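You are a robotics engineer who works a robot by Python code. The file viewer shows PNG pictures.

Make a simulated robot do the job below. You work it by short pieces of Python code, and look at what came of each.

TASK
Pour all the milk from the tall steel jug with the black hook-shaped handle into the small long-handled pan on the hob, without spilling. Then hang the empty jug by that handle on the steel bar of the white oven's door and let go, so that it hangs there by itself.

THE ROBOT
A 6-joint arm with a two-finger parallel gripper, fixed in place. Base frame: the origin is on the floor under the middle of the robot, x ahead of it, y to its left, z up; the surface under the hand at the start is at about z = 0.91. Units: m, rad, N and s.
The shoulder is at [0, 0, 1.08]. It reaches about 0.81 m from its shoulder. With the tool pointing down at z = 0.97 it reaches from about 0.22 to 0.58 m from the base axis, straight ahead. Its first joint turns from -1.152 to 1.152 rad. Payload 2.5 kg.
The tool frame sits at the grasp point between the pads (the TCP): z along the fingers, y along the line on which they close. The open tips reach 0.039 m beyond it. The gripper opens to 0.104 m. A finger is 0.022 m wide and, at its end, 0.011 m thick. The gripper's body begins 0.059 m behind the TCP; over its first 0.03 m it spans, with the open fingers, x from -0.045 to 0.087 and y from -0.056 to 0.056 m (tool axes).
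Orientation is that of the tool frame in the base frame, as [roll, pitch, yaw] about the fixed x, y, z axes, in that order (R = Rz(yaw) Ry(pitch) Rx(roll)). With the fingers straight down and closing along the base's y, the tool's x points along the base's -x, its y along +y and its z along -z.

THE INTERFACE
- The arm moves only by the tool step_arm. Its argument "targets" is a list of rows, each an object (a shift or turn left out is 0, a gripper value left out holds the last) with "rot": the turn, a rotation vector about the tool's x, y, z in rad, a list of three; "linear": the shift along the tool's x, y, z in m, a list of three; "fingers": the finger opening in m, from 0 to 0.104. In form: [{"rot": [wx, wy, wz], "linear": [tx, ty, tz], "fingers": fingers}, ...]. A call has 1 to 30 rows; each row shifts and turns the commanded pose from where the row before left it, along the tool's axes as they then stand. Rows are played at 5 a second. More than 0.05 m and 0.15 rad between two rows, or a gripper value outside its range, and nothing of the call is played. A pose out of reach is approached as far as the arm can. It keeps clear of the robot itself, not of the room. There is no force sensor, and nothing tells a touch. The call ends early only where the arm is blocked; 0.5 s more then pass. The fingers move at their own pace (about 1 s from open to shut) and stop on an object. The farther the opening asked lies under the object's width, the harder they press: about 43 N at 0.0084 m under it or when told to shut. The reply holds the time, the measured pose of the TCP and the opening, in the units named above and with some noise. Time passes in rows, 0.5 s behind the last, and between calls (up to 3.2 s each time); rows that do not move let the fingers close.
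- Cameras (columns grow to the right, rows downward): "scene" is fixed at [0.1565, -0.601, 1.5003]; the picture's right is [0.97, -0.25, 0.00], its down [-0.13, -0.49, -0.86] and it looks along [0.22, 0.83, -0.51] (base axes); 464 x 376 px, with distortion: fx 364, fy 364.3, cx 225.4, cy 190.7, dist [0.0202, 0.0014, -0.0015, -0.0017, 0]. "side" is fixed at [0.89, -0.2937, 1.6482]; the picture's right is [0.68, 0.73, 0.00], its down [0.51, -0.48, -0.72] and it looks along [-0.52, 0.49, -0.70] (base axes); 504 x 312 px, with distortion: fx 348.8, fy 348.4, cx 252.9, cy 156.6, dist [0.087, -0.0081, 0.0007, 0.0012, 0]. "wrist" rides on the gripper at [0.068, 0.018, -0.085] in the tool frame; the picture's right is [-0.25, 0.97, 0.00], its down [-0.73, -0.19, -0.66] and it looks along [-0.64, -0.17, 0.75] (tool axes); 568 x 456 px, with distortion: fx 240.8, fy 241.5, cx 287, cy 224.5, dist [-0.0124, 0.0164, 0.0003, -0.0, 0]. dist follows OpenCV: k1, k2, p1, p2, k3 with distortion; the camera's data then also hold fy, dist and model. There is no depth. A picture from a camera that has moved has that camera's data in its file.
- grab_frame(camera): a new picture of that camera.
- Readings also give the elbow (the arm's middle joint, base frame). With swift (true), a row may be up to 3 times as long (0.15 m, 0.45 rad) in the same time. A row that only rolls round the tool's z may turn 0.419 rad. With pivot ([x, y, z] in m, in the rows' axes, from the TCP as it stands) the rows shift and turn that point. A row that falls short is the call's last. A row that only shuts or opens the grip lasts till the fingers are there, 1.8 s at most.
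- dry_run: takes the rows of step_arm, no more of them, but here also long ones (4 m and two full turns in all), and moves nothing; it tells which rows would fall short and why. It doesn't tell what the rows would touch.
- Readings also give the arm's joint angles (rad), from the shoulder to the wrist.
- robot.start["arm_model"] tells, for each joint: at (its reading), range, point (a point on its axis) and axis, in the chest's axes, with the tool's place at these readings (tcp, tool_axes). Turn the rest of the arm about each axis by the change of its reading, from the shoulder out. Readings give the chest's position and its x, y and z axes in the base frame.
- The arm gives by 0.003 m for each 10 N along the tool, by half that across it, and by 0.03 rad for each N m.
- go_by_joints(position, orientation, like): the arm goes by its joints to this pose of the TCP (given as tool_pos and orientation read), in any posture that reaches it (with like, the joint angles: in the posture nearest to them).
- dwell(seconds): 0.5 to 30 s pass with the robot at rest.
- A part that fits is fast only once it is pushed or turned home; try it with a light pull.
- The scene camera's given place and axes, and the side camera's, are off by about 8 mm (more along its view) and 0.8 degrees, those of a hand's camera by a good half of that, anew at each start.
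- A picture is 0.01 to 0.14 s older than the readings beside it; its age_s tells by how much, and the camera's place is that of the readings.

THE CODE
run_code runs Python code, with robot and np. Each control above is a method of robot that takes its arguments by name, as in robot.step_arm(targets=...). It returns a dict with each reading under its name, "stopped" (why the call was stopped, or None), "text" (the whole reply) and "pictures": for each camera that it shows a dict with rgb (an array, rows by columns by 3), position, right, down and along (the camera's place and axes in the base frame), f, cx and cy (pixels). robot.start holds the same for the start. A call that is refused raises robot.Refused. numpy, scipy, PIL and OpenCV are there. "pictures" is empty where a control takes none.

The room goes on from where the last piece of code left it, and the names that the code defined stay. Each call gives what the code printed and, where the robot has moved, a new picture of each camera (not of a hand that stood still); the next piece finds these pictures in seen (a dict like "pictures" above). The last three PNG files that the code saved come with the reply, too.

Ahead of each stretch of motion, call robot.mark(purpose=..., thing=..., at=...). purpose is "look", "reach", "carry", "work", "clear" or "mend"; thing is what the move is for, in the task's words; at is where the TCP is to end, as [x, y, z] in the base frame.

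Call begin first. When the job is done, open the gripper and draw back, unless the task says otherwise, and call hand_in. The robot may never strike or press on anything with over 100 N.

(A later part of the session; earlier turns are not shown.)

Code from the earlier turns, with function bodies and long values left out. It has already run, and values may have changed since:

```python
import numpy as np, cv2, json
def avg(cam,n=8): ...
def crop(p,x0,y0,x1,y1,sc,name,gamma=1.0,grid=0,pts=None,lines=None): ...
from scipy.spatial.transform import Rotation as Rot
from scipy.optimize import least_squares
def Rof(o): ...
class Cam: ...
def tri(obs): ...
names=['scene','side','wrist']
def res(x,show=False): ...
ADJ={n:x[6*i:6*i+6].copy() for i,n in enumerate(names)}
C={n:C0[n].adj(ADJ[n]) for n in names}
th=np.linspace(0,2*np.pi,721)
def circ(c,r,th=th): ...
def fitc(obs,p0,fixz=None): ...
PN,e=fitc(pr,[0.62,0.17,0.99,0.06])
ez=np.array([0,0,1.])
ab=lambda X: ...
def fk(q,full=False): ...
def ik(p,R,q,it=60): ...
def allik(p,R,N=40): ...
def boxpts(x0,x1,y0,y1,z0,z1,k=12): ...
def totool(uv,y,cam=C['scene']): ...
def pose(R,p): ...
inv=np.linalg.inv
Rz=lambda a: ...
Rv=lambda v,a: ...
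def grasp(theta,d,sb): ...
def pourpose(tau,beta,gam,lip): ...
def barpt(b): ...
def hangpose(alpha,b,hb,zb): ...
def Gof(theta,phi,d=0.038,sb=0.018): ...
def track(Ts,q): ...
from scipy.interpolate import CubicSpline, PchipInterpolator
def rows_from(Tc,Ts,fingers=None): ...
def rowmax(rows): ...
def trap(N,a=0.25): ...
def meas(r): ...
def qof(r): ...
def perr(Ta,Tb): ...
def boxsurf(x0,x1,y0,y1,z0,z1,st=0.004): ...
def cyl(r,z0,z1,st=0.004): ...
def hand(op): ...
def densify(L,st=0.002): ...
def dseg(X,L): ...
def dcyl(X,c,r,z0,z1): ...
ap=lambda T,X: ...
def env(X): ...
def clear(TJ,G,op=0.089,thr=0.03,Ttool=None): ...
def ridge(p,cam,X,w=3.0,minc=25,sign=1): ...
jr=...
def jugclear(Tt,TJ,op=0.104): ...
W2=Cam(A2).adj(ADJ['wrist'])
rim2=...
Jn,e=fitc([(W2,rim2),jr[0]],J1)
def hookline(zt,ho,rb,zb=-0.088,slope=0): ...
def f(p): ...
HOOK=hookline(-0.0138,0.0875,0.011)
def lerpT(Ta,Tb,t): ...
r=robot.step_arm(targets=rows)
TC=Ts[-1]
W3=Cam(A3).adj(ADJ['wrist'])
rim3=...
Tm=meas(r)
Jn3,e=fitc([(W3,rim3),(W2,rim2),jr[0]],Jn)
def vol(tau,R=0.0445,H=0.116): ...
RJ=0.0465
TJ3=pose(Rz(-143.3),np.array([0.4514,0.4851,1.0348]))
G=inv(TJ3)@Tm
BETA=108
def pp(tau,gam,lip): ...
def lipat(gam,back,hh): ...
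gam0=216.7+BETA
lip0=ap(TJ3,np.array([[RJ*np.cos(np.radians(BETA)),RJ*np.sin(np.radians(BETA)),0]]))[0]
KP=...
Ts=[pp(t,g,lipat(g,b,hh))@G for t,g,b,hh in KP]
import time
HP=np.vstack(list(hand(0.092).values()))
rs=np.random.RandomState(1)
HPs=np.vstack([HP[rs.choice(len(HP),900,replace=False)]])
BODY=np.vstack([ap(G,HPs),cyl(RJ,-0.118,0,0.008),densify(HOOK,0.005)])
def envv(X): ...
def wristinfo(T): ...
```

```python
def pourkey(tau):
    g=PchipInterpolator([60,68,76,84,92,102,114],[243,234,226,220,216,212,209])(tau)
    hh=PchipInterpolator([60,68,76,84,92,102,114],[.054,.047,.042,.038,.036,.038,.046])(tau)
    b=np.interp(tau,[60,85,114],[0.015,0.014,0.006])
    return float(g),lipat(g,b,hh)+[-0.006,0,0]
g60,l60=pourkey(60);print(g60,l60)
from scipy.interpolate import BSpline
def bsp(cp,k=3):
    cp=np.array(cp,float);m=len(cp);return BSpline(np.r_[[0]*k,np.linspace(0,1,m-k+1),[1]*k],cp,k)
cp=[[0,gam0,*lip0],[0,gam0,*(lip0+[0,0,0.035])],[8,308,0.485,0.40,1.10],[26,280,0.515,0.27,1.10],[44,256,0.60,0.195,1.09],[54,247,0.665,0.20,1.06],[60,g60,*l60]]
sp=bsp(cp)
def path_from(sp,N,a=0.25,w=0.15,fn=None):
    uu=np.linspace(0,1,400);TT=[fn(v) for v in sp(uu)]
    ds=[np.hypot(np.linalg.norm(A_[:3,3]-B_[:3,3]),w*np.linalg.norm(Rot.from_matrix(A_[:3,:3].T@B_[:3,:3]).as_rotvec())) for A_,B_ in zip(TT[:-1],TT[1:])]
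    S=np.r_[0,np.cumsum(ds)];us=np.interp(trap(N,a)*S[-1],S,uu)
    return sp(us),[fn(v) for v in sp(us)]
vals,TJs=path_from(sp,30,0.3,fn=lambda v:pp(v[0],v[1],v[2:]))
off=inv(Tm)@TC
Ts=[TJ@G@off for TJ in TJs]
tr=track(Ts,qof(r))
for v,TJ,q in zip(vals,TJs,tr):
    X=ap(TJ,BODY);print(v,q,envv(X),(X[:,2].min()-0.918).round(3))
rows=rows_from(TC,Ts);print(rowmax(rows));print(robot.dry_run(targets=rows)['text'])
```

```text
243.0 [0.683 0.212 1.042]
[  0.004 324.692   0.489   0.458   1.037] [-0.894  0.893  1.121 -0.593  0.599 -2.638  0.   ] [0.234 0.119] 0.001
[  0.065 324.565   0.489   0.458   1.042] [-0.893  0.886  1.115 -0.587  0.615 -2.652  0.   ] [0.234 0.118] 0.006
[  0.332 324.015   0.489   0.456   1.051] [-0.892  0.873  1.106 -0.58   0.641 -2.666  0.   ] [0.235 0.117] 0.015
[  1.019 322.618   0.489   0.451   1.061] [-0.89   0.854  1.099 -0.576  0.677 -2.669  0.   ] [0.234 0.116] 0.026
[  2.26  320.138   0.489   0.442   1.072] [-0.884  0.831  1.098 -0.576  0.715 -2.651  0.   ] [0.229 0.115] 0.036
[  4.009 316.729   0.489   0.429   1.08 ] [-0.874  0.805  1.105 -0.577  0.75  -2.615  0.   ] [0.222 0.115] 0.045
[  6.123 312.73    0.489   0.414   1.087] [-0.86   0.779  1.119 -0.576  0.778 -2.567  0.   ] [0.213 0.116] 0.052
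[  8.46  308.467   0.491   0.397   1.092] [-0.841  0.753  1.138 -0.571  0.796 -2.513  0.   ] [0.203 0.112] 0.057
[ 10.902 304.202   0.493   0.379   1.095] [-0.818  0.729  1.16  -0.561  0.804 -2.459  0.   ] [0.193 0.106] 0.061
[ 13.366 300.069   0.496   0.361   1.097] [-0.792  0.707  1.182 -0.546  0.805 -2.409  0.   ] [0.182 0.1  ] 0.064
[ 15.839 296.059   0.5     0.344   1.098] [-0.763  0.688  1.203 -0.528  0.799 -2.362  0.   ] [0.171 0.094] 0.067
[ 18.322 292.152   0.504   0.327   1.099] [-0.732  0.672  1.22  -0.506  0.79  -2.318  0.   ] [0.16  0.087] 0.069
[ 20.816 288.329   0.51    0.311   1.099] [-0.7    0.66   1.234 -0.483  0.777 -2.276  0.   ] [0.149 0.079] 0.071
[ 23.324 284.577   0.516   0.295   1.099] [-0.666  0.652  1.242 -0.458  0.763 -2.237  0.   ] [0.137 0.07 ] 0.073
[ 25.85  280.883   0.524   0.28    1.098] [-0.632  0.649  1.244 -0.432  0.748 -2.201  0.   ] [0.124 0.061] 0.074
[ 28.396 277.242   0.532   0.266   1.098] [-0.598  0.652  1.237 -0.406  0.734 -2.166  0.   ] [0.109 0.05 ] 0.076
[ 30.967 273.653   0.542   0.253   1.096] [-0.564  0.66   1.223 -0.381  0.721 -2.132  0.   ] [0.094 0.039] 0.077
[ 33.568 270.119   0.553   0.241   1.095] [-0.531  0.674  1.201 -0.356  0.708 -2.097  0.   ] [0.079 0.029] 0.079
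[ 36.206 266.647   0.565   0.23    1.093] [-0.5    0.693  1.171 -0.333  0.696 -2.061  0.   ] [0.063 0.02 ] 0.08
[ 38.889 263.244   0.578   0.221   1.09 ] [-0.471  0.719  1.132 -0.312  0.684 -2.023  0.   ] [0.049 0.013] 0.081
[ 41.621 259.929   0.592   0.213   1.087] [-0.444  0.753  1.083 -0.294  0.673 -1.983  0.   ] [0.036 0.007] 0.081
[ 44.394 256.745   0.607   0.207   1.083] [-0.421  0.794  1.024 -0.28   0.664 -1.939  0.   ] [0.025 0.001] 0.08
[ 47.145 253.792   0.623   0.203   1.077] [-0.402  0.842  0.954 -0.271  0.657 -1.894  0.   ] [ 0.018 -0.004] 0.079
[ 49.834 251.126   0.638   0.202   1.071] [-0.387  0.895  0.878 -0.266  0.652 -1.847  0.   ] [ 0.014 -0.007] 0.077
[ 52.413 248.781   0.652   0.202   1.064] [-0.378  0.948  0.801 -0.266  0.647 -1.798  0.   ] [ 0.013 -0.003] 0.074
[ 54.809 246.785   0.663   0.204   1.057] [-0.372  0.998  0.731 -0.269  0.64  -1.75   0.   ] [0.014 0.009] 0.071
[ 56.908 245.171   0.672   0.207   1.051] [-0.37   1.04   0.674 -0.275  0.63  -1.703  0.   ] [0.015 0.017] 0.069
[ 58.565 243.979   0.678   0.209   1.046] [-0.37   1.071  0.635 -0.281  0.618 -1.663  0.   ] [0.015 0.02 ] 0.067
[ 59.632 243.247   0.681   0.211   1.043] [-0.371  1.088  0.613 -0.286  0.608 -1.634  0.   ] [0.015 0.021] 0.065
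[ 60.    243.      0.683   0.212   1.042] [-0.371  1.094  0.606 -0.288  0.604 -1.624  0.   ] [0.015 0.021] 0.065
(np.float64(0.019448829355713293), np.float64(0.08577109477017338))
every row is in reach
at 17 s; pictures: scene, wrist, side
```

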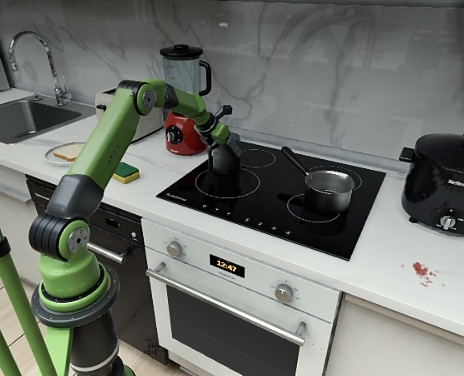

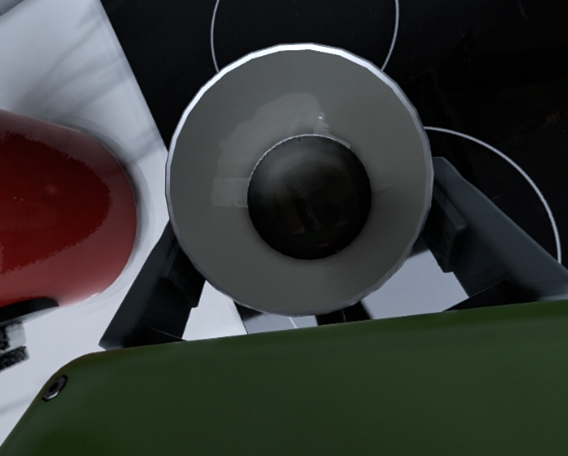

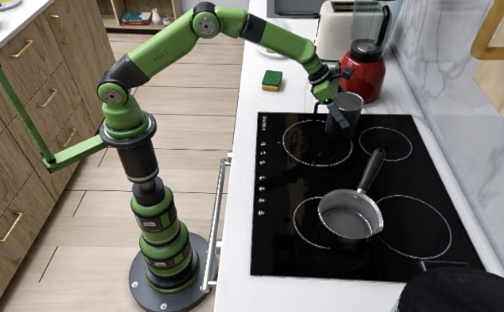

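```python
from scipy.optimize import minimize
BS=np.vstack([ap(G,HPs[:300]),circ([0,0,-0.118],RJ,th[::15]),cyl(RJ,-0.118,0,0.015),densify(HOOK,0.012)])
cp0=np.array([[0,gam0,*lip0],[0,gam0,*(lip0+[0,0,0.04])],[8,308,0.485,0.40,1.13],[26,280,0.515,0.27,1.13],[44,256,0.60,0.195,1.12],[54,247,0.665,0.20,1.08],[60,g60,*l60]])
sc=np.array([300,300,1,1,1.])
us=np.linspace(0,1,31)
def cost(x):
    cp=cp0.copy();cp[2:6]+=x.reshape(4,5)*sc;V=bsp(cp)(us);rr=[]
    for uu,v in zip(us,V):
        TJ=pp(v[0],v[1],v[2:]);e=envv(ap(TJ,BS));L,lf,up=wristinfo(TJ@G)
        need=np.interp(uu,[0,0.85,1],[0.03,0.024,0.015])
        dl=np.linalg.norm(v[2:4]-PN[:2])
        rr+=[20*max(0,need-e[0]),20*max(0,need+0.003-e[1]),20*max(0,L-0.589),0.05*max(0,v[0]-np.interp(dl,[0.02,0.06,0.2],[60,50,42])),2*max(0,lf-0.03)]
    D=np.diff(V/sc,2,axis=0).ravel()*8;D1=np.diff(V/sc,1,axis=0).ravel()*0.5
    return np.r_[rr,D,D1]
t0=time.time();so=least_squares(cost,np.zeros(20),diff_step=None,x_scale=0.01,max_nfev=30);print(time.time()-t0,so.cost)
cp=cp0.copy();cp[2:6]+=so.x.reshape(4,5)*sc;print(cp)
vals,TJs=path_from(bsp(cp),30,0.3,fn=lambda v:pp(v[0],v[1],v[2:]))
Ts=[TJ@G@off for TJ in TJs]
tr=track(Ts,qof(r))
for v,TJ,q in zip(vals,TJs,tr):
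    X=ap(TJ,BODY);print(v,q,envv(X),(X[:,2].min()-0.918).round(3))
rows=rows_from(TC,Ts);print(rowmax(rows))
```

```text
12.14081335067749 0.0039044329300667122
[[  0.    324.7     0.489   0.458   1.035]
 [  0.    324.7     0.489   0.458   1.075]
 [  8.068 313.939   0.507   0.416   1.128]
 [ 27.522 288.756   0.557   0.324   1.16 ]
 [ 48.403 262.04    0.626   0.239   1.146]
 [ 56.868 248.901   0.667   0.22    1.083]
 [ 60.    243.      0.683   0.212   1.042]]
[  0.003 324.695   0.489   0.458   1.037] [-0.893  0.893  1.121 -0.592  0.6   -2.639  0.   ] [0.234 0.119] 0.001
[  0.054 324.628   0.489   0.458   1.043] [-0.893  0.886  1.113 -0.585  0.616 -2.656  0.   ] [0.234 0.118] 0.007
[  0.269 324.342   0.49    0.457   1.052] [-0.891  0.874  1.099 -0.573  0.644 -2.681  0.   ] [0.235 0.116] 0.016
[  0.82  323.608   0.491   0.454   1.064] [-0.887  0.86   1.078 -0.556  0.685 -2.71   0.   ] [0.235 0.114] 0.028
[  1.875 322.208   0.494   0.449   1.078] [-0.878  0.844  1.051 -0.537  0.737 -2.738  0.   ] [0.233 0.113] 0.042
[  3.506 320.048   0.497   0.44    1.092] [-0.864  0.829  1.018 -0.517  0.796 -2.758  0.   ] [0.228 0.111] 0.056
[  5.666 317.197   0.502   0.429   1.105] [-0.845  0.818  0.98  -0.497  0.859 -2.767  0.   ] [0.221 0.109] 0.069
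[  8.224 313.833   0.509   0.417   1.116] [-0.821  0.81   0.939 -0.477  0.92  -2.766  0.   ] [0.214 0.106] 0.081
[ 11.028 310.164   0.515   0.403   1.126] [-0.795  0.806  0.898 -0.458  0.976 -2.756  0.   ] [0.206 0.099] 0.092
[ 13.95  306.356   0.523   0.389   1.134] [-0.766  0.805  0.857 -0.44   1.026 -2.739  0.   ] [0.198 0.091] 0.101
[ 16.944 302.467   0.53    0.374   1.14 ] [-0.736  0.807  0.817 -0.422  1.067 -2.714  0.   ] [0.189 0.083] 0.109
[ 19.984 298.53    0.539   0.36    1.145] [-0.704  0.811  0.78  -0.403  1.1   -2.684  0.   ] [0.181 0.073] 0.116
[ 23.053 294.565   0.547   0.346   1.149] [-0.672  0.817  0.745 -0.384  1.125 -2.649  0.   ] [0.173 0.065] 0.122
[ 26.138 290.587   0.556   0.332   1.152] [-0.64   0.825  0.712 -0.363  1.14  -2.608  0.   ] [0.164 0.057] 0.128
[ 29.231 286.608   0.565   0.319   1.153] [-0.608  0.834  0.683 -0.342  1.147 -2.563  0.   ] [0.156 0.05 ] 0.132
[ 32.324 282.627   0.574   0.305   1.153] [-0.576  0.845  0.658 -0.32   1.145 -2.513  0.   ] [0.147 0.046] 0.136
[ 35.414 278.639   0.584   0.292   1.152] [-0.544  0.857  0.636 -0.298  1.132 -2.458  0.   ] [0.136 0.045] 0.138
[ 38.49  274.64    0.594   0.28    1.15 ] [-0.514  0.869  0.62  -0.275  1.109 -2.398  0.   ] [0.125 0.045] 0.14
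[ 41.539 270.631   0.604   0.268   1.146] [-0.486  0.883  0.61  -0.253  1.075 -2.332  0.   ] [0.114 0.044] 0.14
[ 44.535 266.627   0.615   0.257   1.14 ] [-0.46   0.898  0.605 -0.232  1.03  -2.26   0.   ] [0.103 0.042] 0.138
[ 47.436 262.658   0.626   0.247   1.131] [-0.437  0.916  0.605 -0.215  0.975 -2.182  0.   ] [0.091 0.038] 0.134
[ 50.17  258.795   0.637   0.238   1.121] [-0.417  0.938  0.607 -0.204  0.913 -2.098  0.   ] [0.079 0.033] 0.127
[ 52.623 255.196   0.648   0.231   1.108] [-0.402  0.963  0.61  -0.201  0.848 -2.011  0.   ] [0.067 0.028] 0.118
[ 54.719 251.985   0.657   0.225   1.094] [-0.391  0.99   0.613 -0.206  0.785 -1.926  0.   ] [0.056 0.025] 0.108
[ 56.433 249.237   0.665   0.221   1.08 ] [-0.383  1.017  0.613 -0.218  0.73  -1.845  0.   ] [0.045 0.025] 0.097
[ 57.777 246.985   0.672   0.218   1.068] [-0.378  1.042  0.613 -0.236  0.684 -1.772  0.   ] [0.035 0.027] 0.087
[ 58.778 245.237   0.677   0.215   1.057] [-0.375  1.064  0.611 -0.255  0.648 -1.71   0.   ] [0.027 0.026] 0.078
[ 59.466 243.992   0.68    0.213   1.049] [-0.373  1.08   0.609 -0.272  0.624 -1.663  0.   ] [0.021 0.023] 0.071
[ 59.868 243.248   0.682   0.212   1.044] [-0.371  1.091  0.607 -0.284  0.609 -1.634  0.   ] [0.017 0.022] 0.066
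[ 60.    243.      0.683   0.212   1.042] [-0.371  1.094  0.607 -0.288  0.604 -1.624  0.   ] [0.015 0.021] 0.065
(np.float64(0.019387315982813763), np.float64(0.08805697847745562))
at 17 s; pictures: none, as the robot has not moved
```

```python
d=robot.dry_run(targets=rows)['text'];print(d)
assert 'every row' in d
robot.mark(purpose='carry',thing='the tall steel jug, to the small pan',at=[float(v) for v in Ts[-1][:3,3]])
r=robot.step_arm(targets=rows);TC=Ts[-1];print(r['text']);print(perr(meas(r),TC))
A4={c:avg(c,2) for c in names};W4=Cam(A4['wrist']).adj(ADJ['wrist'])
TJm=meas(r)@inv(G)
M=np.vstack([circ([0,0,0],0.0458,th[::12]),circ([0,0,-0.118],RJ,th[::12]),densify(HOOK,0.004)])
MM=np.vstack([ap(TJm,M),circ(PN,PN[3],th[::8])])
crop(A4['wrist'],0,0,568,400,2.5,'a.png',0.6,pts=W4.proj(MM))
crop(A4['scene'],250,100,390,230,8,'b.png',0.6,pts=C['scene'].proj(MM))
crop(A4['side'],280,100,430,260,7,'c.png',0.6,pts=C['side'].proj(MM))
```

```text
every row is in reach
time_s: 23.7
tool_pos: [0.6982, 0.2545, 1.0746]
orientation: [-2.22, -0.052, -1.245]
opening: 0.0911
joint angles: [-0.368, 1.101, 0.0, 0.586, -0.286, 0.621, -1.637]
elbow: [0.2861, 0.1114, 1.206]
joints allow a turn about the tool's z of: [4.538, -1.396]
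chest position: [0.0001, -0.0006, 1.0798]
chest axes: [[1.0, 0.0, -0.0001], [0.0, 1.0, 0.0], [0.0001, 0.0, 1.0]]
(array([ 0.756, -2.17 ,  0.631]), array([-0.067,  0.146, -0.093]))
at 24 s; pictures: scene, wrist, side, a.png, b.png, c.png
```

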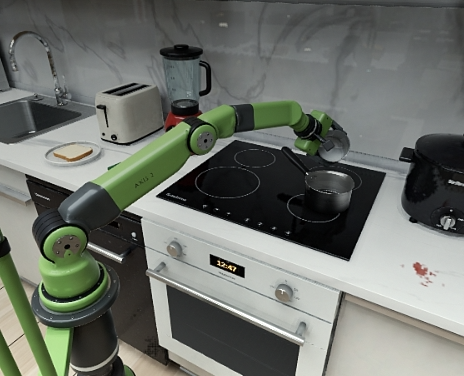

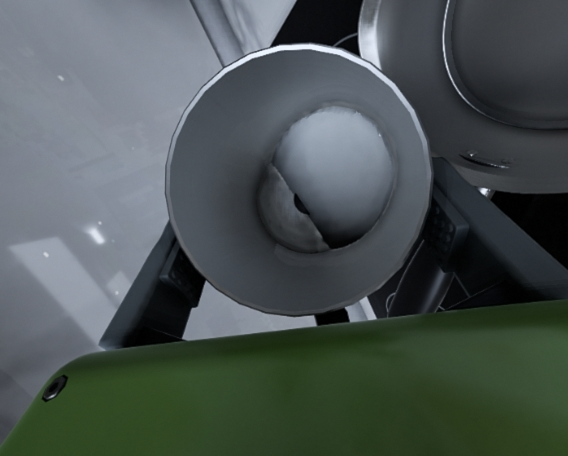

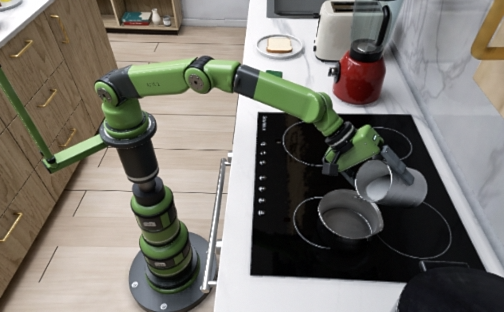

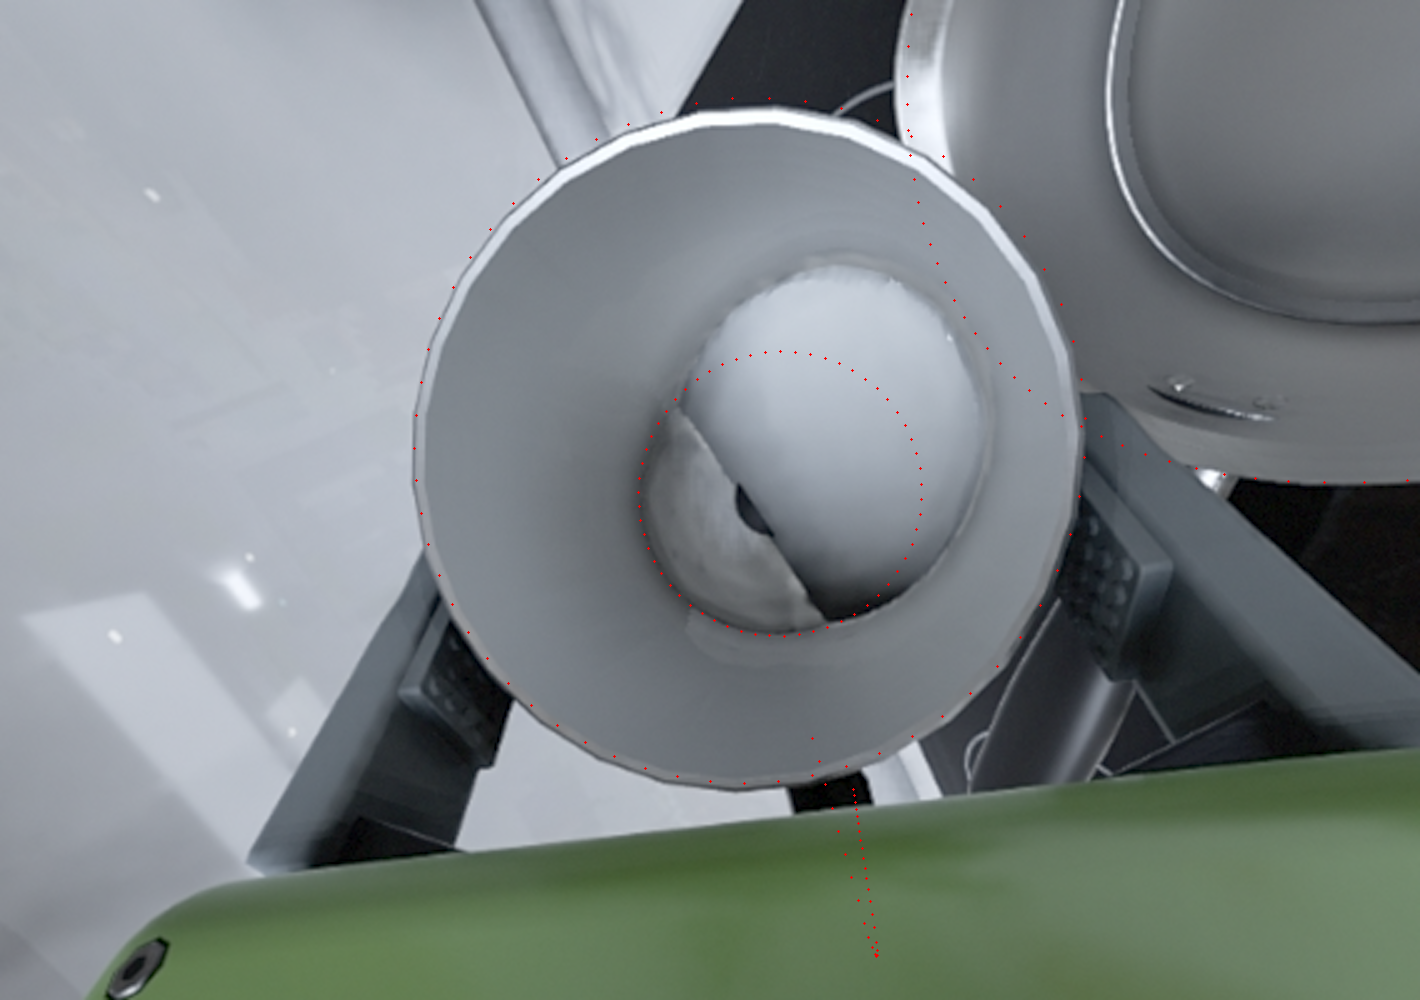

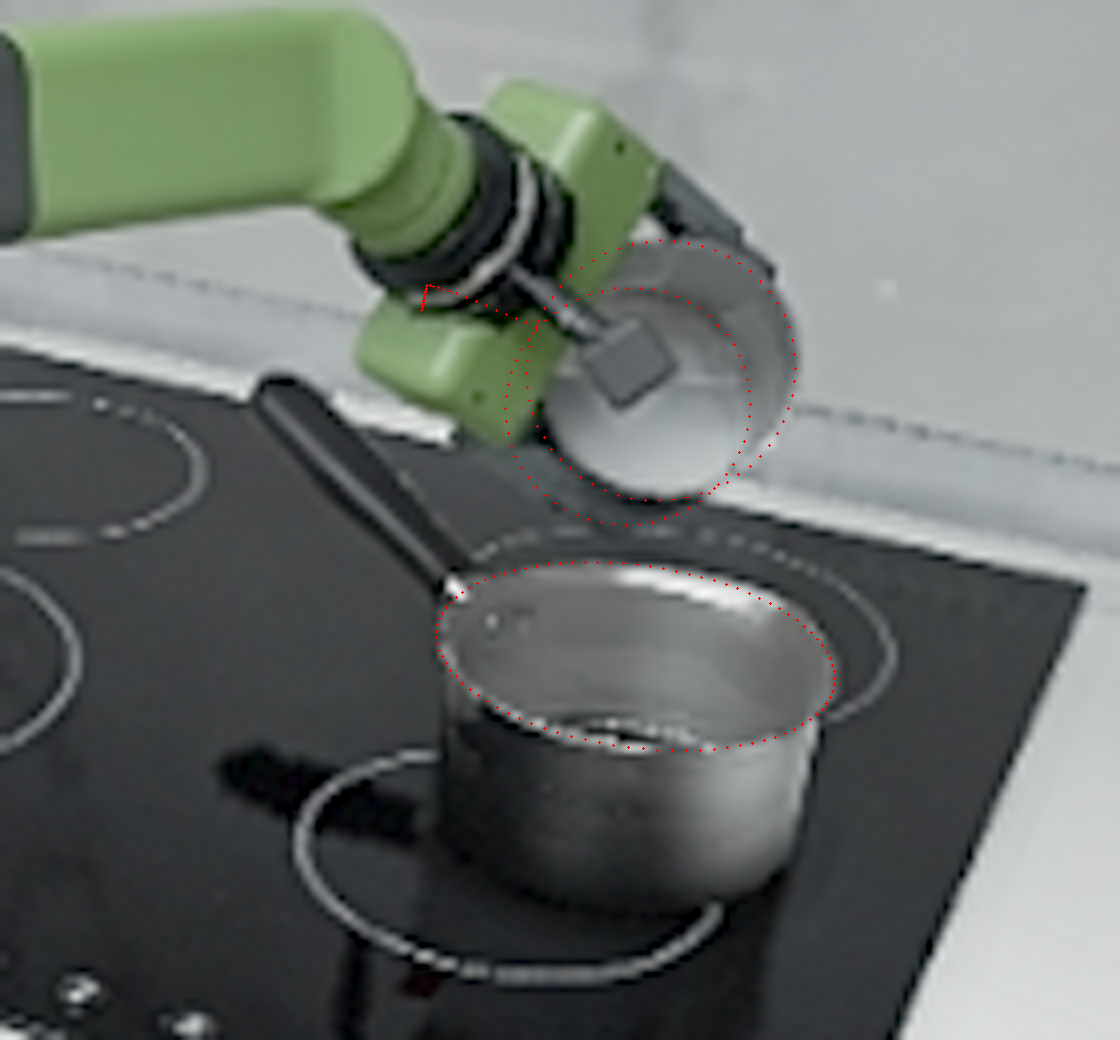

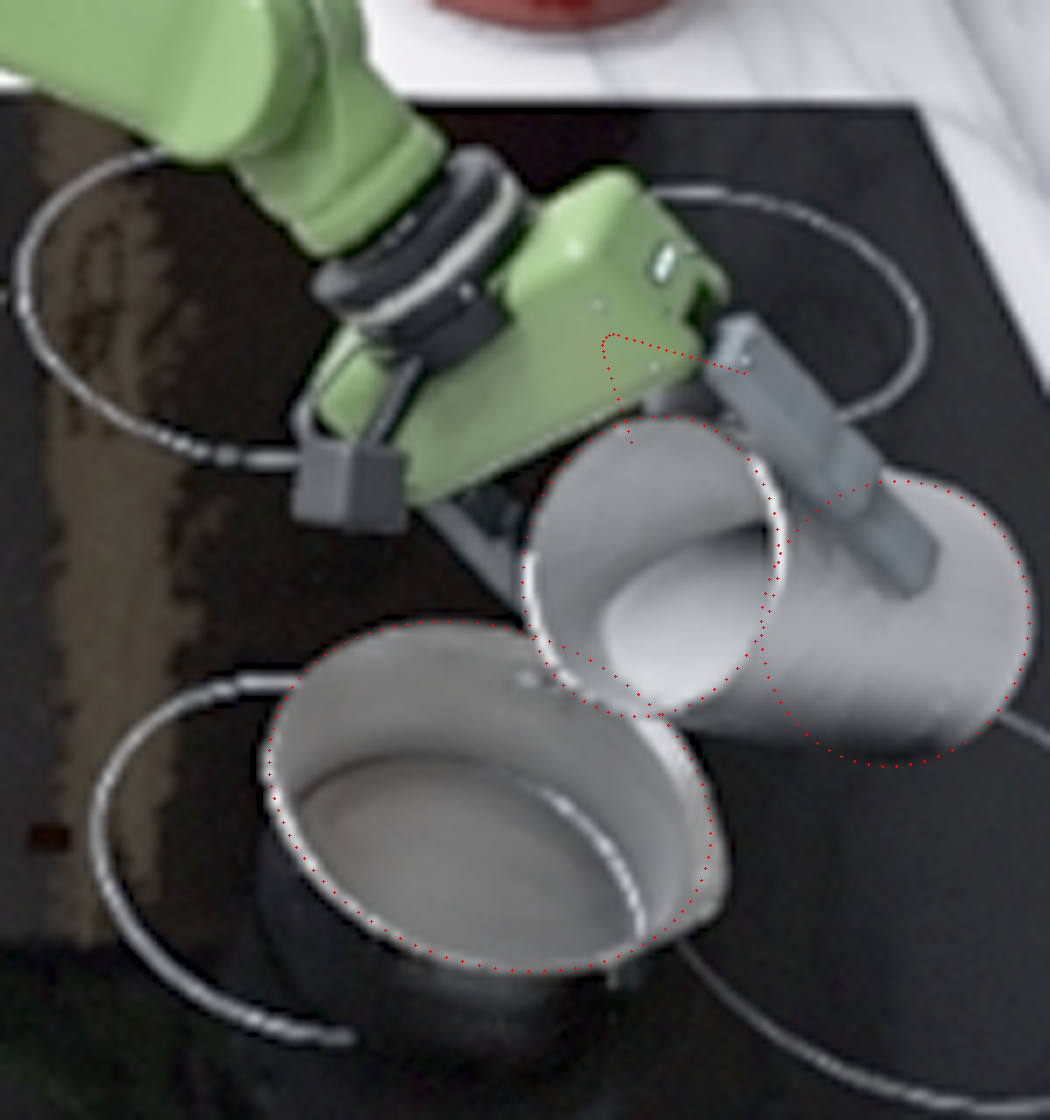

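```python
Tn=meas(r)
B=np.vstack([boxpts(-.024,.024,-.056,.056,-.113,-.06,10),boxpts(-.024,.024,-.075,.075,-.113,-.06,2)])
crop(A4['scene'],270,100,370,180,12,'a.png',0.6,grid=5,pts=C['scene'].proj(ap(Tn,B)))
crop(A4['side'],300,105,420,200,11,'b.png',0.6,grid=5,pts=C['side'].proj(ap(Tn,B)))
```

```text
at 24 s; pictures: a.png, b.png
```

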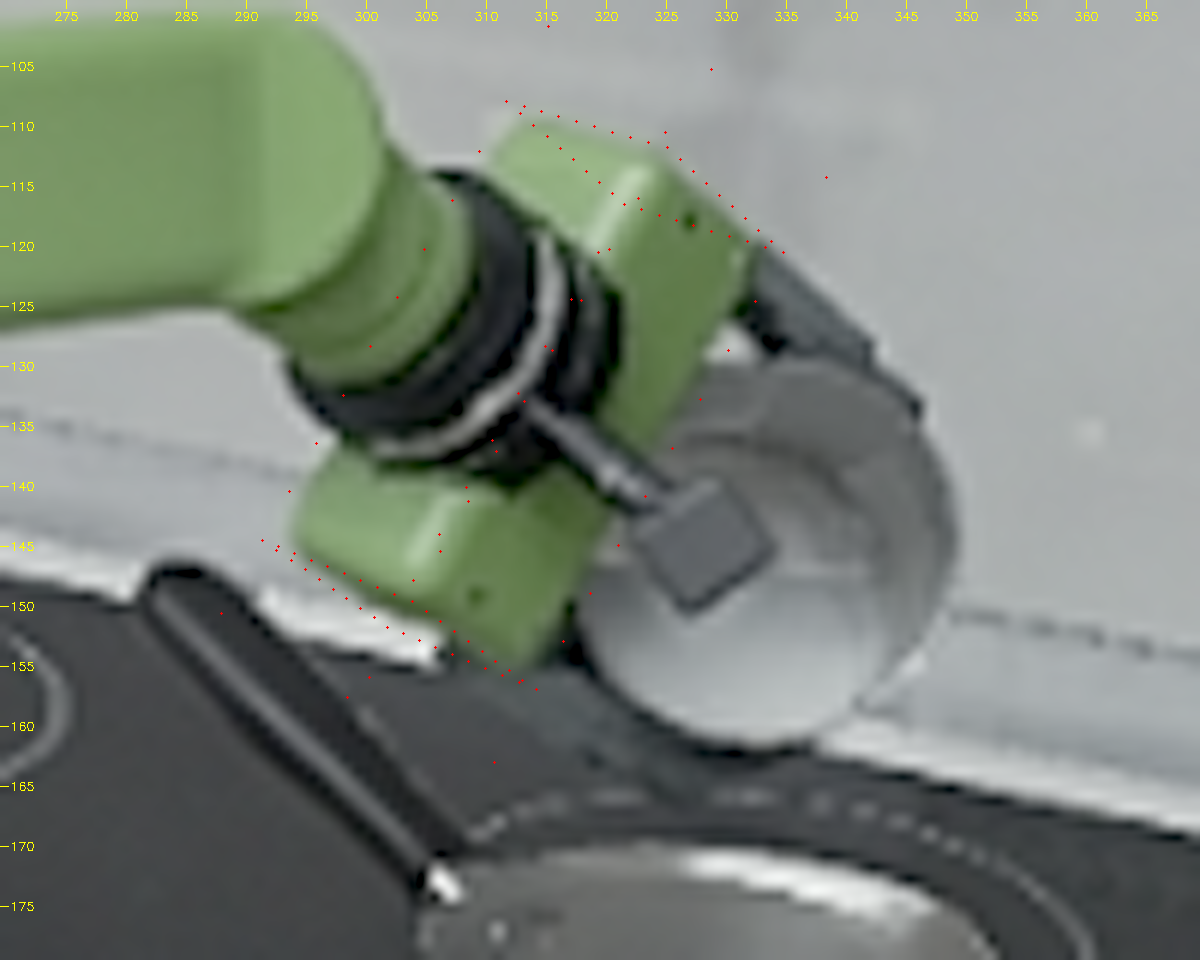

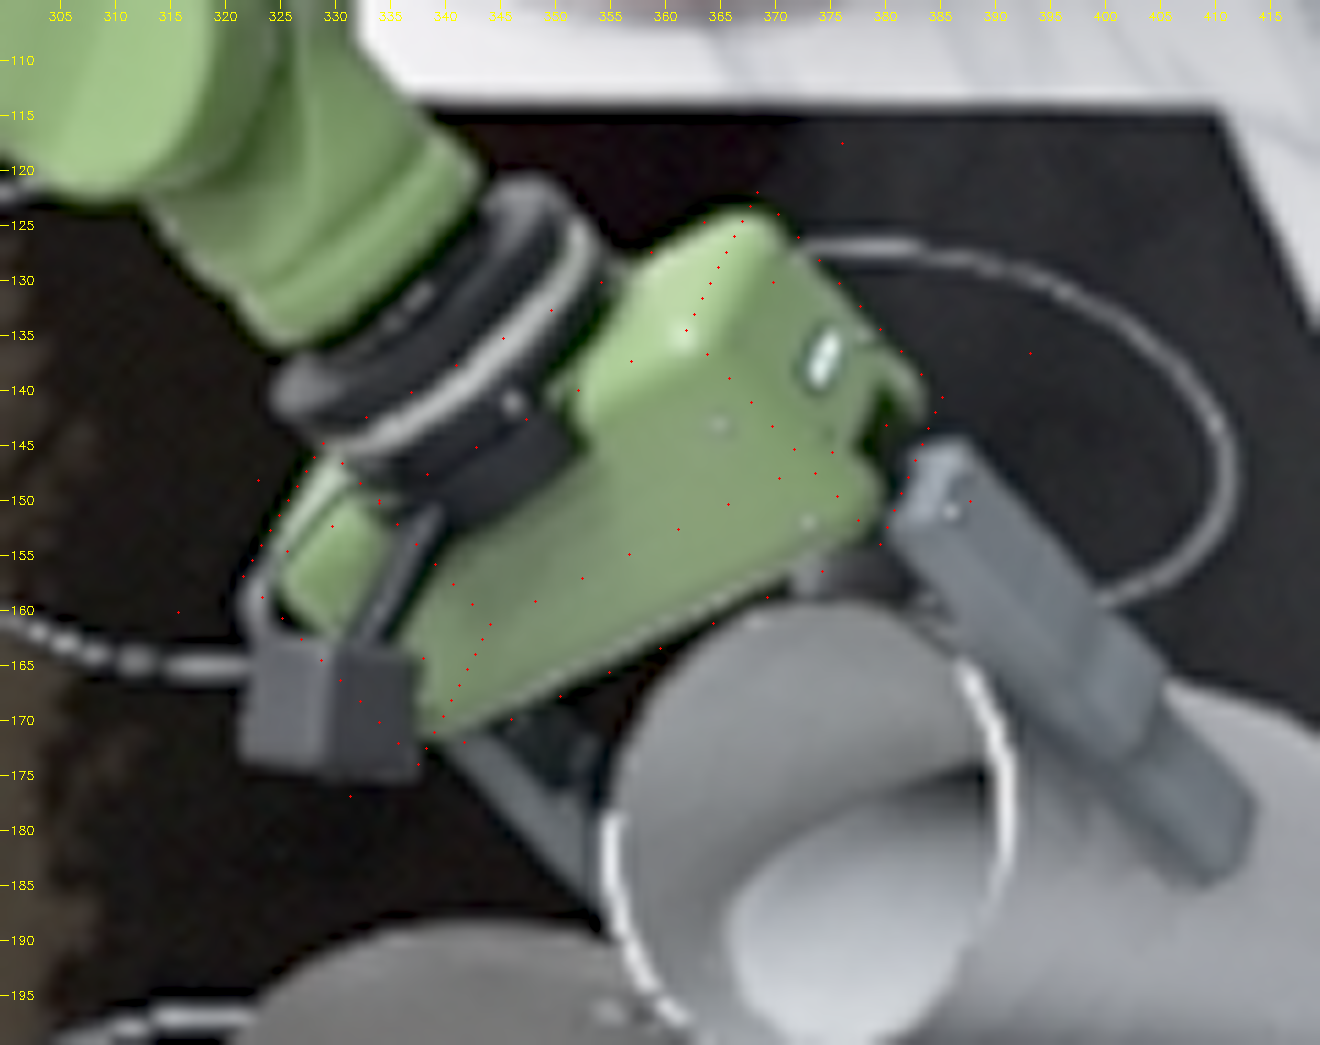

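```python
taus=PchipInterpolator([0,1,2,4,10,16,21,25,28,30],[60,61.3,63.8,67.5,74.5,82.5,91,101,109,112])(np.arange(1,31))
TJs=[pp(t,*pourkey(t)) for t in taus]
Ts=[TJ@G@off for TJ in TJs]
tr=track(Ts,qof(r))
for t,TJ,q in zip(taus,TJs,tr):
    g,l=pourkey(t);pd=np.array([np.cos(np.radians(g)),np.sin(np.radians(g)),0]);H=ap(TJ@G,HP);o=[]
    for v in (0,0.2,0.45):
        tt=np.linspace(0,np.sqrt(2*(l[2]-PN[2])/9.81),10);S=l+np.outer(v*tt,pd)-np.outer(4.905*tt**2,ez)
        o+=[dseg(H,S).min(),np.linalg.norm(S[-1,:2]-PN[:2])]
    print(round(t,1),q[:6],envv(ap(TJ,BODY)),np.array(o))
rows=rows_from(TC,Ts);print(rowmax(rows));d=robot.dry_run(targets=rows)['text'];print(d)
```

```text
61.3 [-0.373  1.087  0.632 -0.316  0.568 -1.55 ] [0.015 0.022] [0.025 0.013 0.025 0.01  0.025 0.035]
63.8 [-0.376  1.075  0.679 -0.388  0.502 -1.393] [0.015 0.024] [0.025 0.013 0.025 0.01  0.025 0.034]
65.8 [-0.38   1.066  0.714 -0.467  0.453 -1.25 ] [0.015 0.023] [0.025 0.012 0.025 0.01  0.025 0.034]
67.5 [-0.383  1.06   0.742 -0.55   0.418 -1.116] [0.014 0.023] [0.025 0.012 0.025 0.01  0.025 0.033]
68.9 [-0.385  1.055  0.763 -0.631  0.393 -0.996] [0.014 0.022] [0.025 0.012 0.025 0.01  0.025 0.033]
70.1 [-0.388  1.052  0.781 -0.713  0.375 -0.883] [0.014 0.022] [0.025 0.012 0.025 0.01  0.025 0.033]
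71.2 [-0.39   1.049  0.796 -0.796  0.361 -0.773] [0.014 0.022] [0.025 0.012 0.025 0.01  0.025 0.033]
72.2 [-0.392  1.047  0.811 -0.881  0.352 -0.663] [0.014 0.023] [0.025 0.012 0.025 0.01  0.025 0.032]
73.3 [-0.395  1.044  0.825 -0.974  0.345 -0.548] [0.015 0.023] [0.025 0.011 0.025 0.009 0.025 0.032]
74.5 [-0.397  1.042  0.841 -1.077  0.34  -0.421] [0.015 0.023] [0.025 0.011 0.025 0.009 0.025 0.032]
75.7 [-0.4    1.04   0.857 -1.189  0.339 -0.288] [0.015 0.023] [0.025 0.011 0.025 0.009 0.025 0.032]
77.0 [-0.402  1.037  0.873 -1.303  0.342 -0.155] [0.015 0.024] [0.025 0.011 0.025 0.009 0.025 0.032]
78.3 [-0.405  1.036  0.89  -1.416  0.349 -0.024] [0.015 0.024] [0.025 0.011 0.025 0.009 0.025 0.031]
79.6 [-0.408  1.034  0.906 -1.528  0.36   0.103] [0.016 0.025] [0.025 0.011 0.025 0.009 0.025 0.031]
81.0 [-0.411  1.033  0.923 -1.637  0.376  0.226] [0.016 0.025] [0.025 0.01  0.025 0.009 0.025 0.031]
82.5 [-0.413  1.032  0.94  -1.742  0.395  0.342] [0.017 0.026] [0.025 0.01  0.025 0.009 0.025 0.031]
84.0 [-0.416  1.03   0.957 -1.842  0.418  0.452] [0.017 0.027] [0.025 0.01  0.025 0.009 0.025 0.03 ]
85.6 [-0.419  1.029  0.977 -1.938  0.444  0.556] [0.018 0.028] [0.025 0.01  0.025 0.009 0.025 0.03 ]
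87.3 [-0.421  1.027  0.998 -2.032  0.475  0.657] [0.019 0.028] [0.025 0.009 0.025 0.009 0.025 0.031]
89.1 [-0.423  1.025  1.021 -2.121  0.51   0.751] [0.02  0.028] [0.025 0.009 0.025 0.01  0.025 0.031]
91.0 [-0.426  1.023  1.044 -2.205  0.552  0.838] [0.021 0.028] [0.025 0.008 0.025 0.01  0.025 0.031]
93.2 [-0.429  1.023  1.068 -2.285  0.602  0.921] [0.023 0.029] [0.025 0.008 0.025 0.011 0.025 0.032]
95.7 [-0.433  1.023  1.091 -2.36   0.661  0.995] [0.025 0.03 ] [0.025 0.007 0.025 0.012 0.025 0.033]
98.4 [-0.438  1.025  1.113 -2.427  0.725  1.059] [0.027 0.031] [0.025 0.006 0.025 0.013 0.025 0.034]
101.0 [-0.441  1.027  1.134 -2.486  0.789  1.114] [0.028 0.032] [0.025 0.006 0.025 0.013 0.025 0.035]
103.8 [-0.445  1.031  1.153 -2.544  0.857  1.165] [0.028 0.033] [0.025 0.005 0.025 0.014 0.025 0.036]
106.7 [-0.449  1.035  1.171 -2.595  0.925  1.207] [0.025 0.034] [0.025 0.004 0.025 0.016 0.025 0.038]
109.0 [-0.452  1.04   1.183 -2.632  0.981  1.237] [0.024 0.036] [0.025 0.004 0.025 0.017 0.025 0.039]
110.7 [-0.453  1.043  1.191 -2.659  1.021  1.257] [0.023 0.037] [0.025 0.003 0.025 0.017 0.025 0.041]
112.0 [-0.455  1.045  1.196 -2.678  1.051  1.271] [0.022 0.038] [0.025 0.003 0.025 0.018 0.025 0.042]
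(np.float64(0.004021524323076222), np.float64(0.0664531138134563))
every row is in reach
at 24 s; pictures: scene, wrist, side
```

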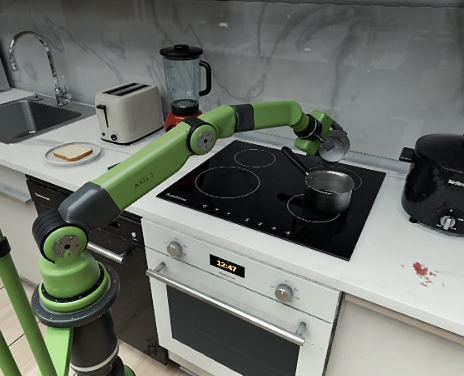

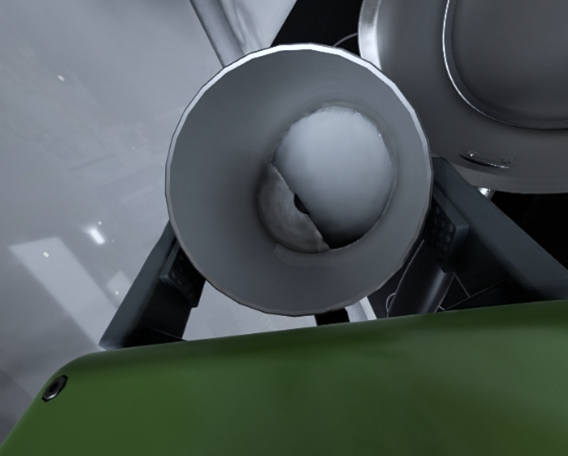

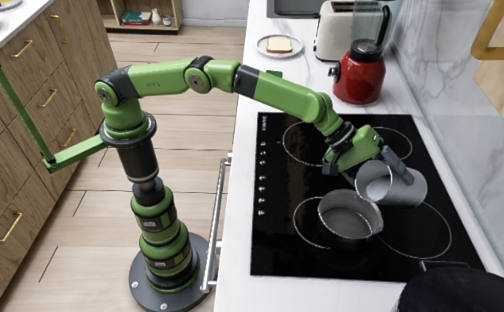

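```python
robot.mark(purpose='work',thing='pour the milk from the jug into the small pan',at=[float(v) for v in Ts[-1][:3,3]])
r=robot.step_arm(targets=rows);TC=Ts[-1];print(r['text']);print(perr(meas(r),TC))
p=r['pictures']
crop(p['wrist'],0,0,568,400,2.5,'a.png',0.7)
crop(p['scene'],250,100,390,230,8,'b.png',0.7)
crop(p['side'],280,100,430,260,7,'c.png',0.7)
```

```text
time_s: 30.7
tool_pos: [0.682, 0.2092, 1.0897]
orientation: [-1.494, 0.547, -1.636]
opening: 0.0911
joint angles: [-0.452, 1.044, 0.0, 1.197, -2.684, 1.051, 1.279]
elbow: [0.2679, 0.1329, 1.2194]
joints allow a turn about the tool's z of: [1.745, -4.189]
chest position: [0.0001, -0.0006, 1.0798]
chest axes: [[1.0, 0.0, -0.0001], [0.0, 1.0, 0.0], [0.0001, 0.0, 1.0]]
(array([ 1.037, -0.398,  1.134]), array([ 0.18 , -0.157,  0.097]))
Traceback (most recent call last):
  File "code33", line 5, in <module>
    crop(p['wrist'],0,0,568,400,2.5,'a.png',0.7)
         ~^^^^^^^^^
KeyError: 'wrist'
at 31 s; pictures: scene, wrist, side
```

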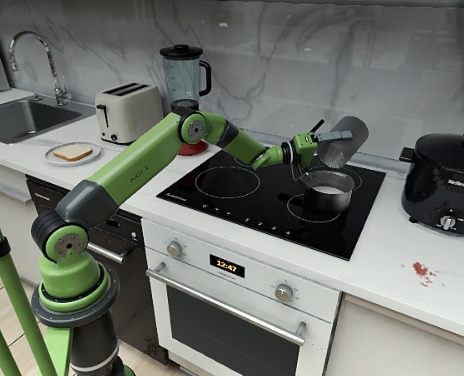

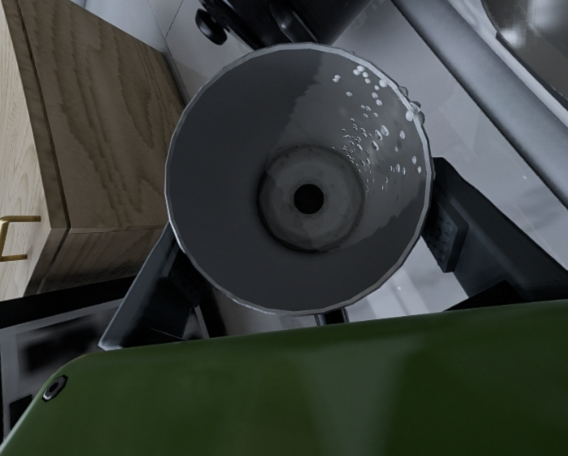

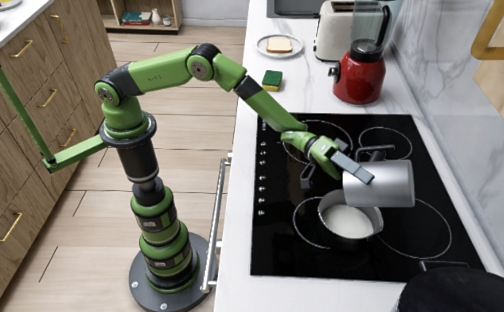

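```python
A5={c:avg(c,3) for c in names};W5=Cam(A5['wrist']).adj(ADJ['wrist'])
TJm=meas(r)@inv(G)
MM=np.vstack([ap(TJm,M),circ(PN,PN[3],th[::8])])
crop(A5['wrist'],120,20,480,350,3.5,'a.png',0.6,pts=W5.proj(MM))
crop(A5['scene'],250,100,390,240,8,'b.png',0.6,pts=C['scene'].proj(MM))
crop(A5['side'],280,110,440,270,7,'c.png',0.6,pts=C['side'].proj(MM))
```

```text
at 31 s; pictures: a.png, b.png, c.png
```

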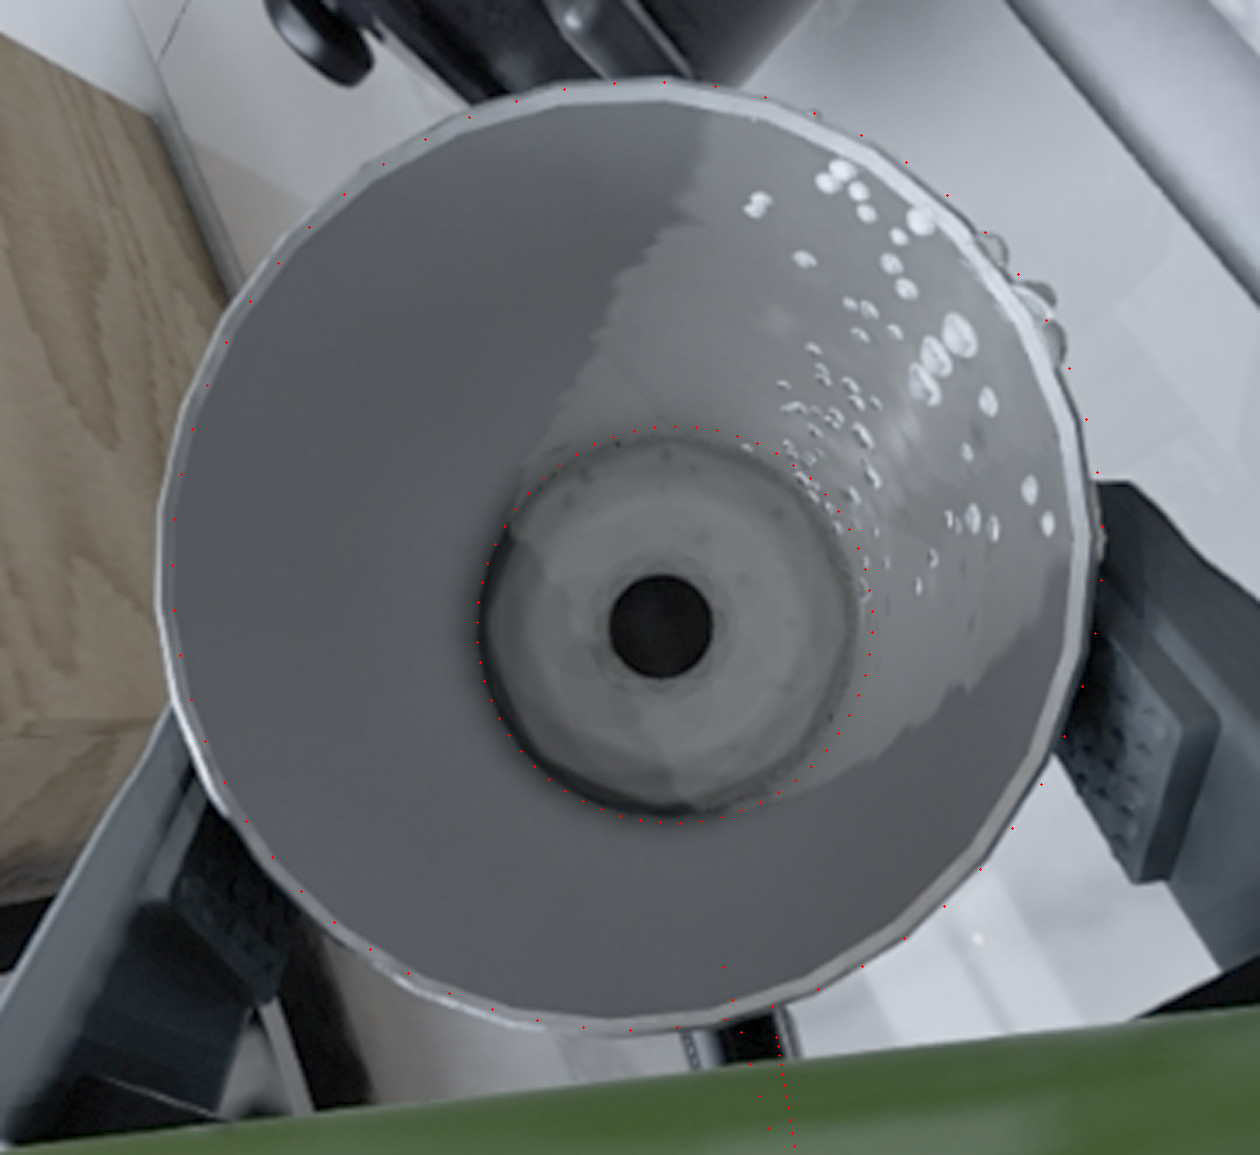

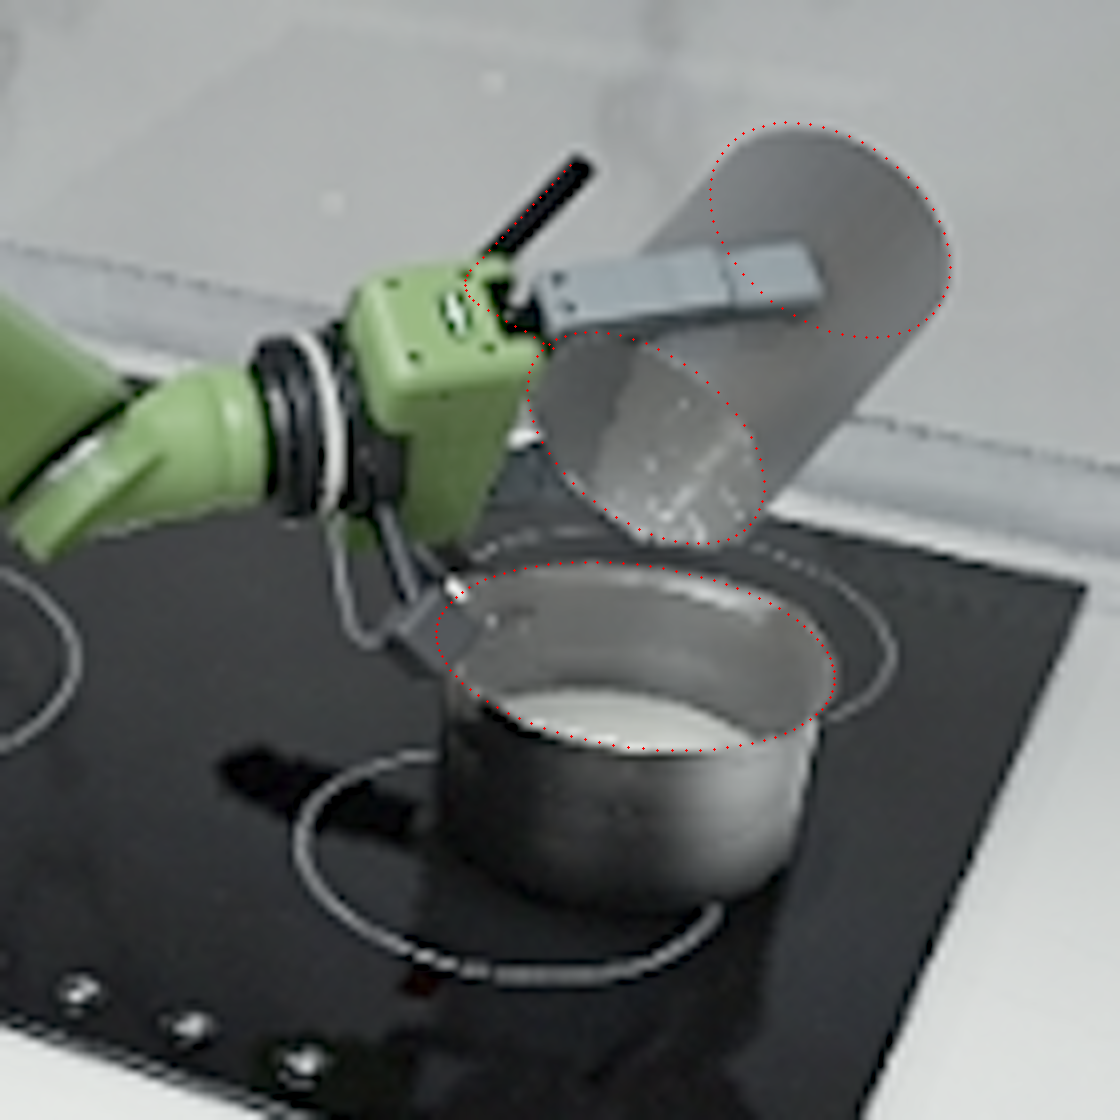

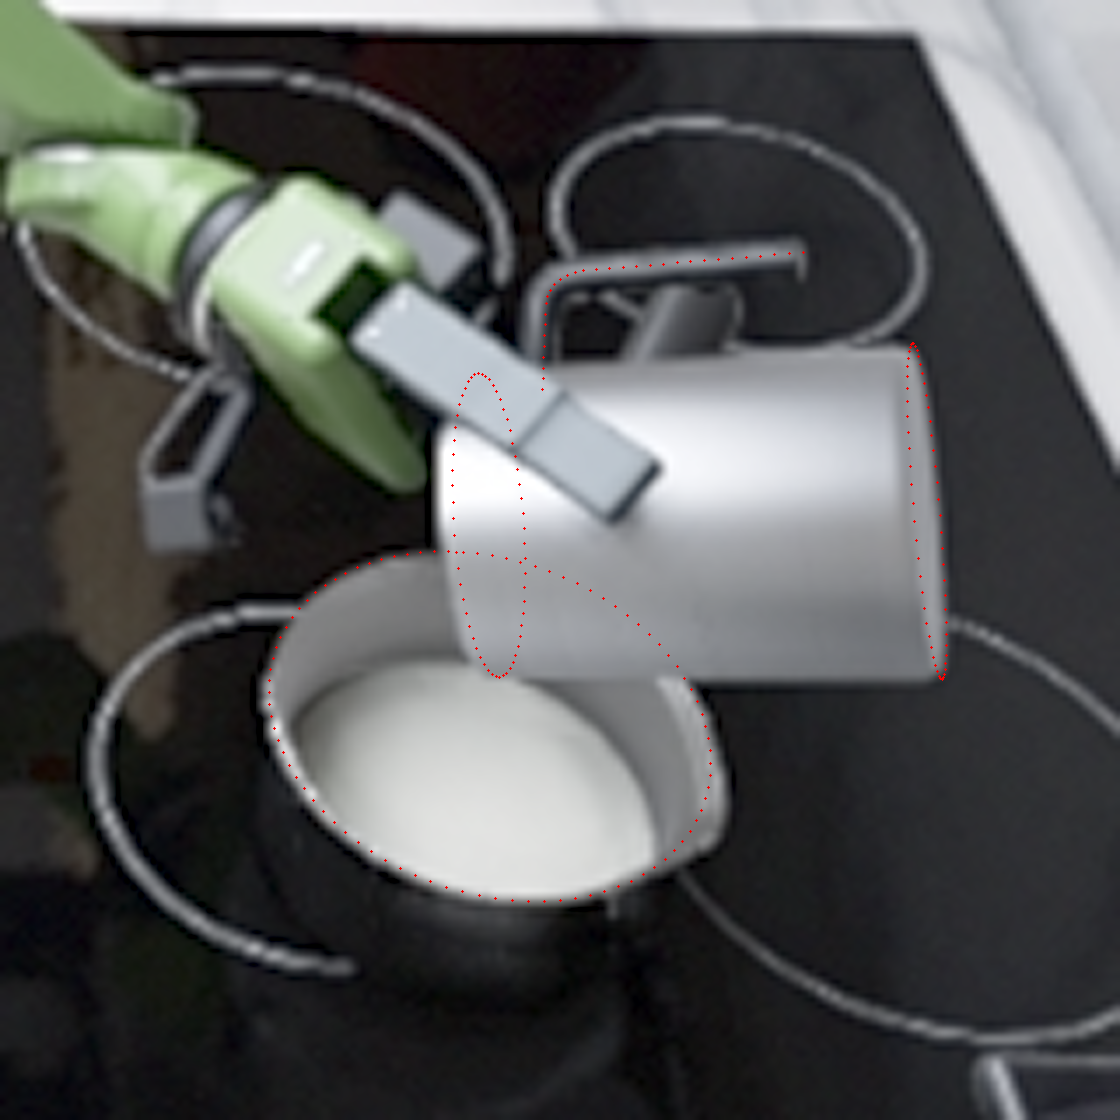

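```python
def skel(q):
    p,R,Ps,As=fk(q,True);w=p-0.2085*R[:,2]
    L=[w+np.outer(np.arange(-0.06,0.0601,0.01),As[4]),w+np.outer(np.arange(-0.2,0.001,0.01),As[3]),w+np.outer(np.arange(0,0.1,0.01),R[:,2])]
    return np.vstack(L),w,As
q5=qof(r);S5,w5,As5=skel(q5)
print(w5,As5[3:],(fk(q5)[0]-meas(r)[:3,3]))
crop(A5['scene'],205,115,305,185,12,'a.png',0.7,grid=5,pts=C['scene'].proj(S5))
crop(A5['side'],240,85,330,165,12,'b.png',0.7,grid=5,pts=C['side'].proj(S5))
q4=np.array([-0.368,1.101,0.586,-0.286,0.621,-1.637]);S4,w4,As4=skel(q4)
crop(A4['side'],270,75,370,160,12,'c.png',0.7,grid=5,pts=C['side'].proj(S4))
print(C['scene'].proj([w5,w5+0.05*As5[4]]),C['side'].proj([w5,w5+0.05*As5[4]]),C['side'].proj([w4,w4+0.05*As4[4]]))
```

```text
[0.475 0.23  1.076] [[ 0.705  0.342 -0.621]
 [ 0.478 -0.631 -0.61 ]
 [ 0.992 -0.105  0.066]] [-0.    -0.001  0.   ]
[[258.365 156.827]
 [270.196 170.993]] [[293.737 132.991]
 [291.245 152.776]] [[314.55  107.023]
 [330.297 105.089]]
at 31 s; pictures: a.png, b.png, c.png
```

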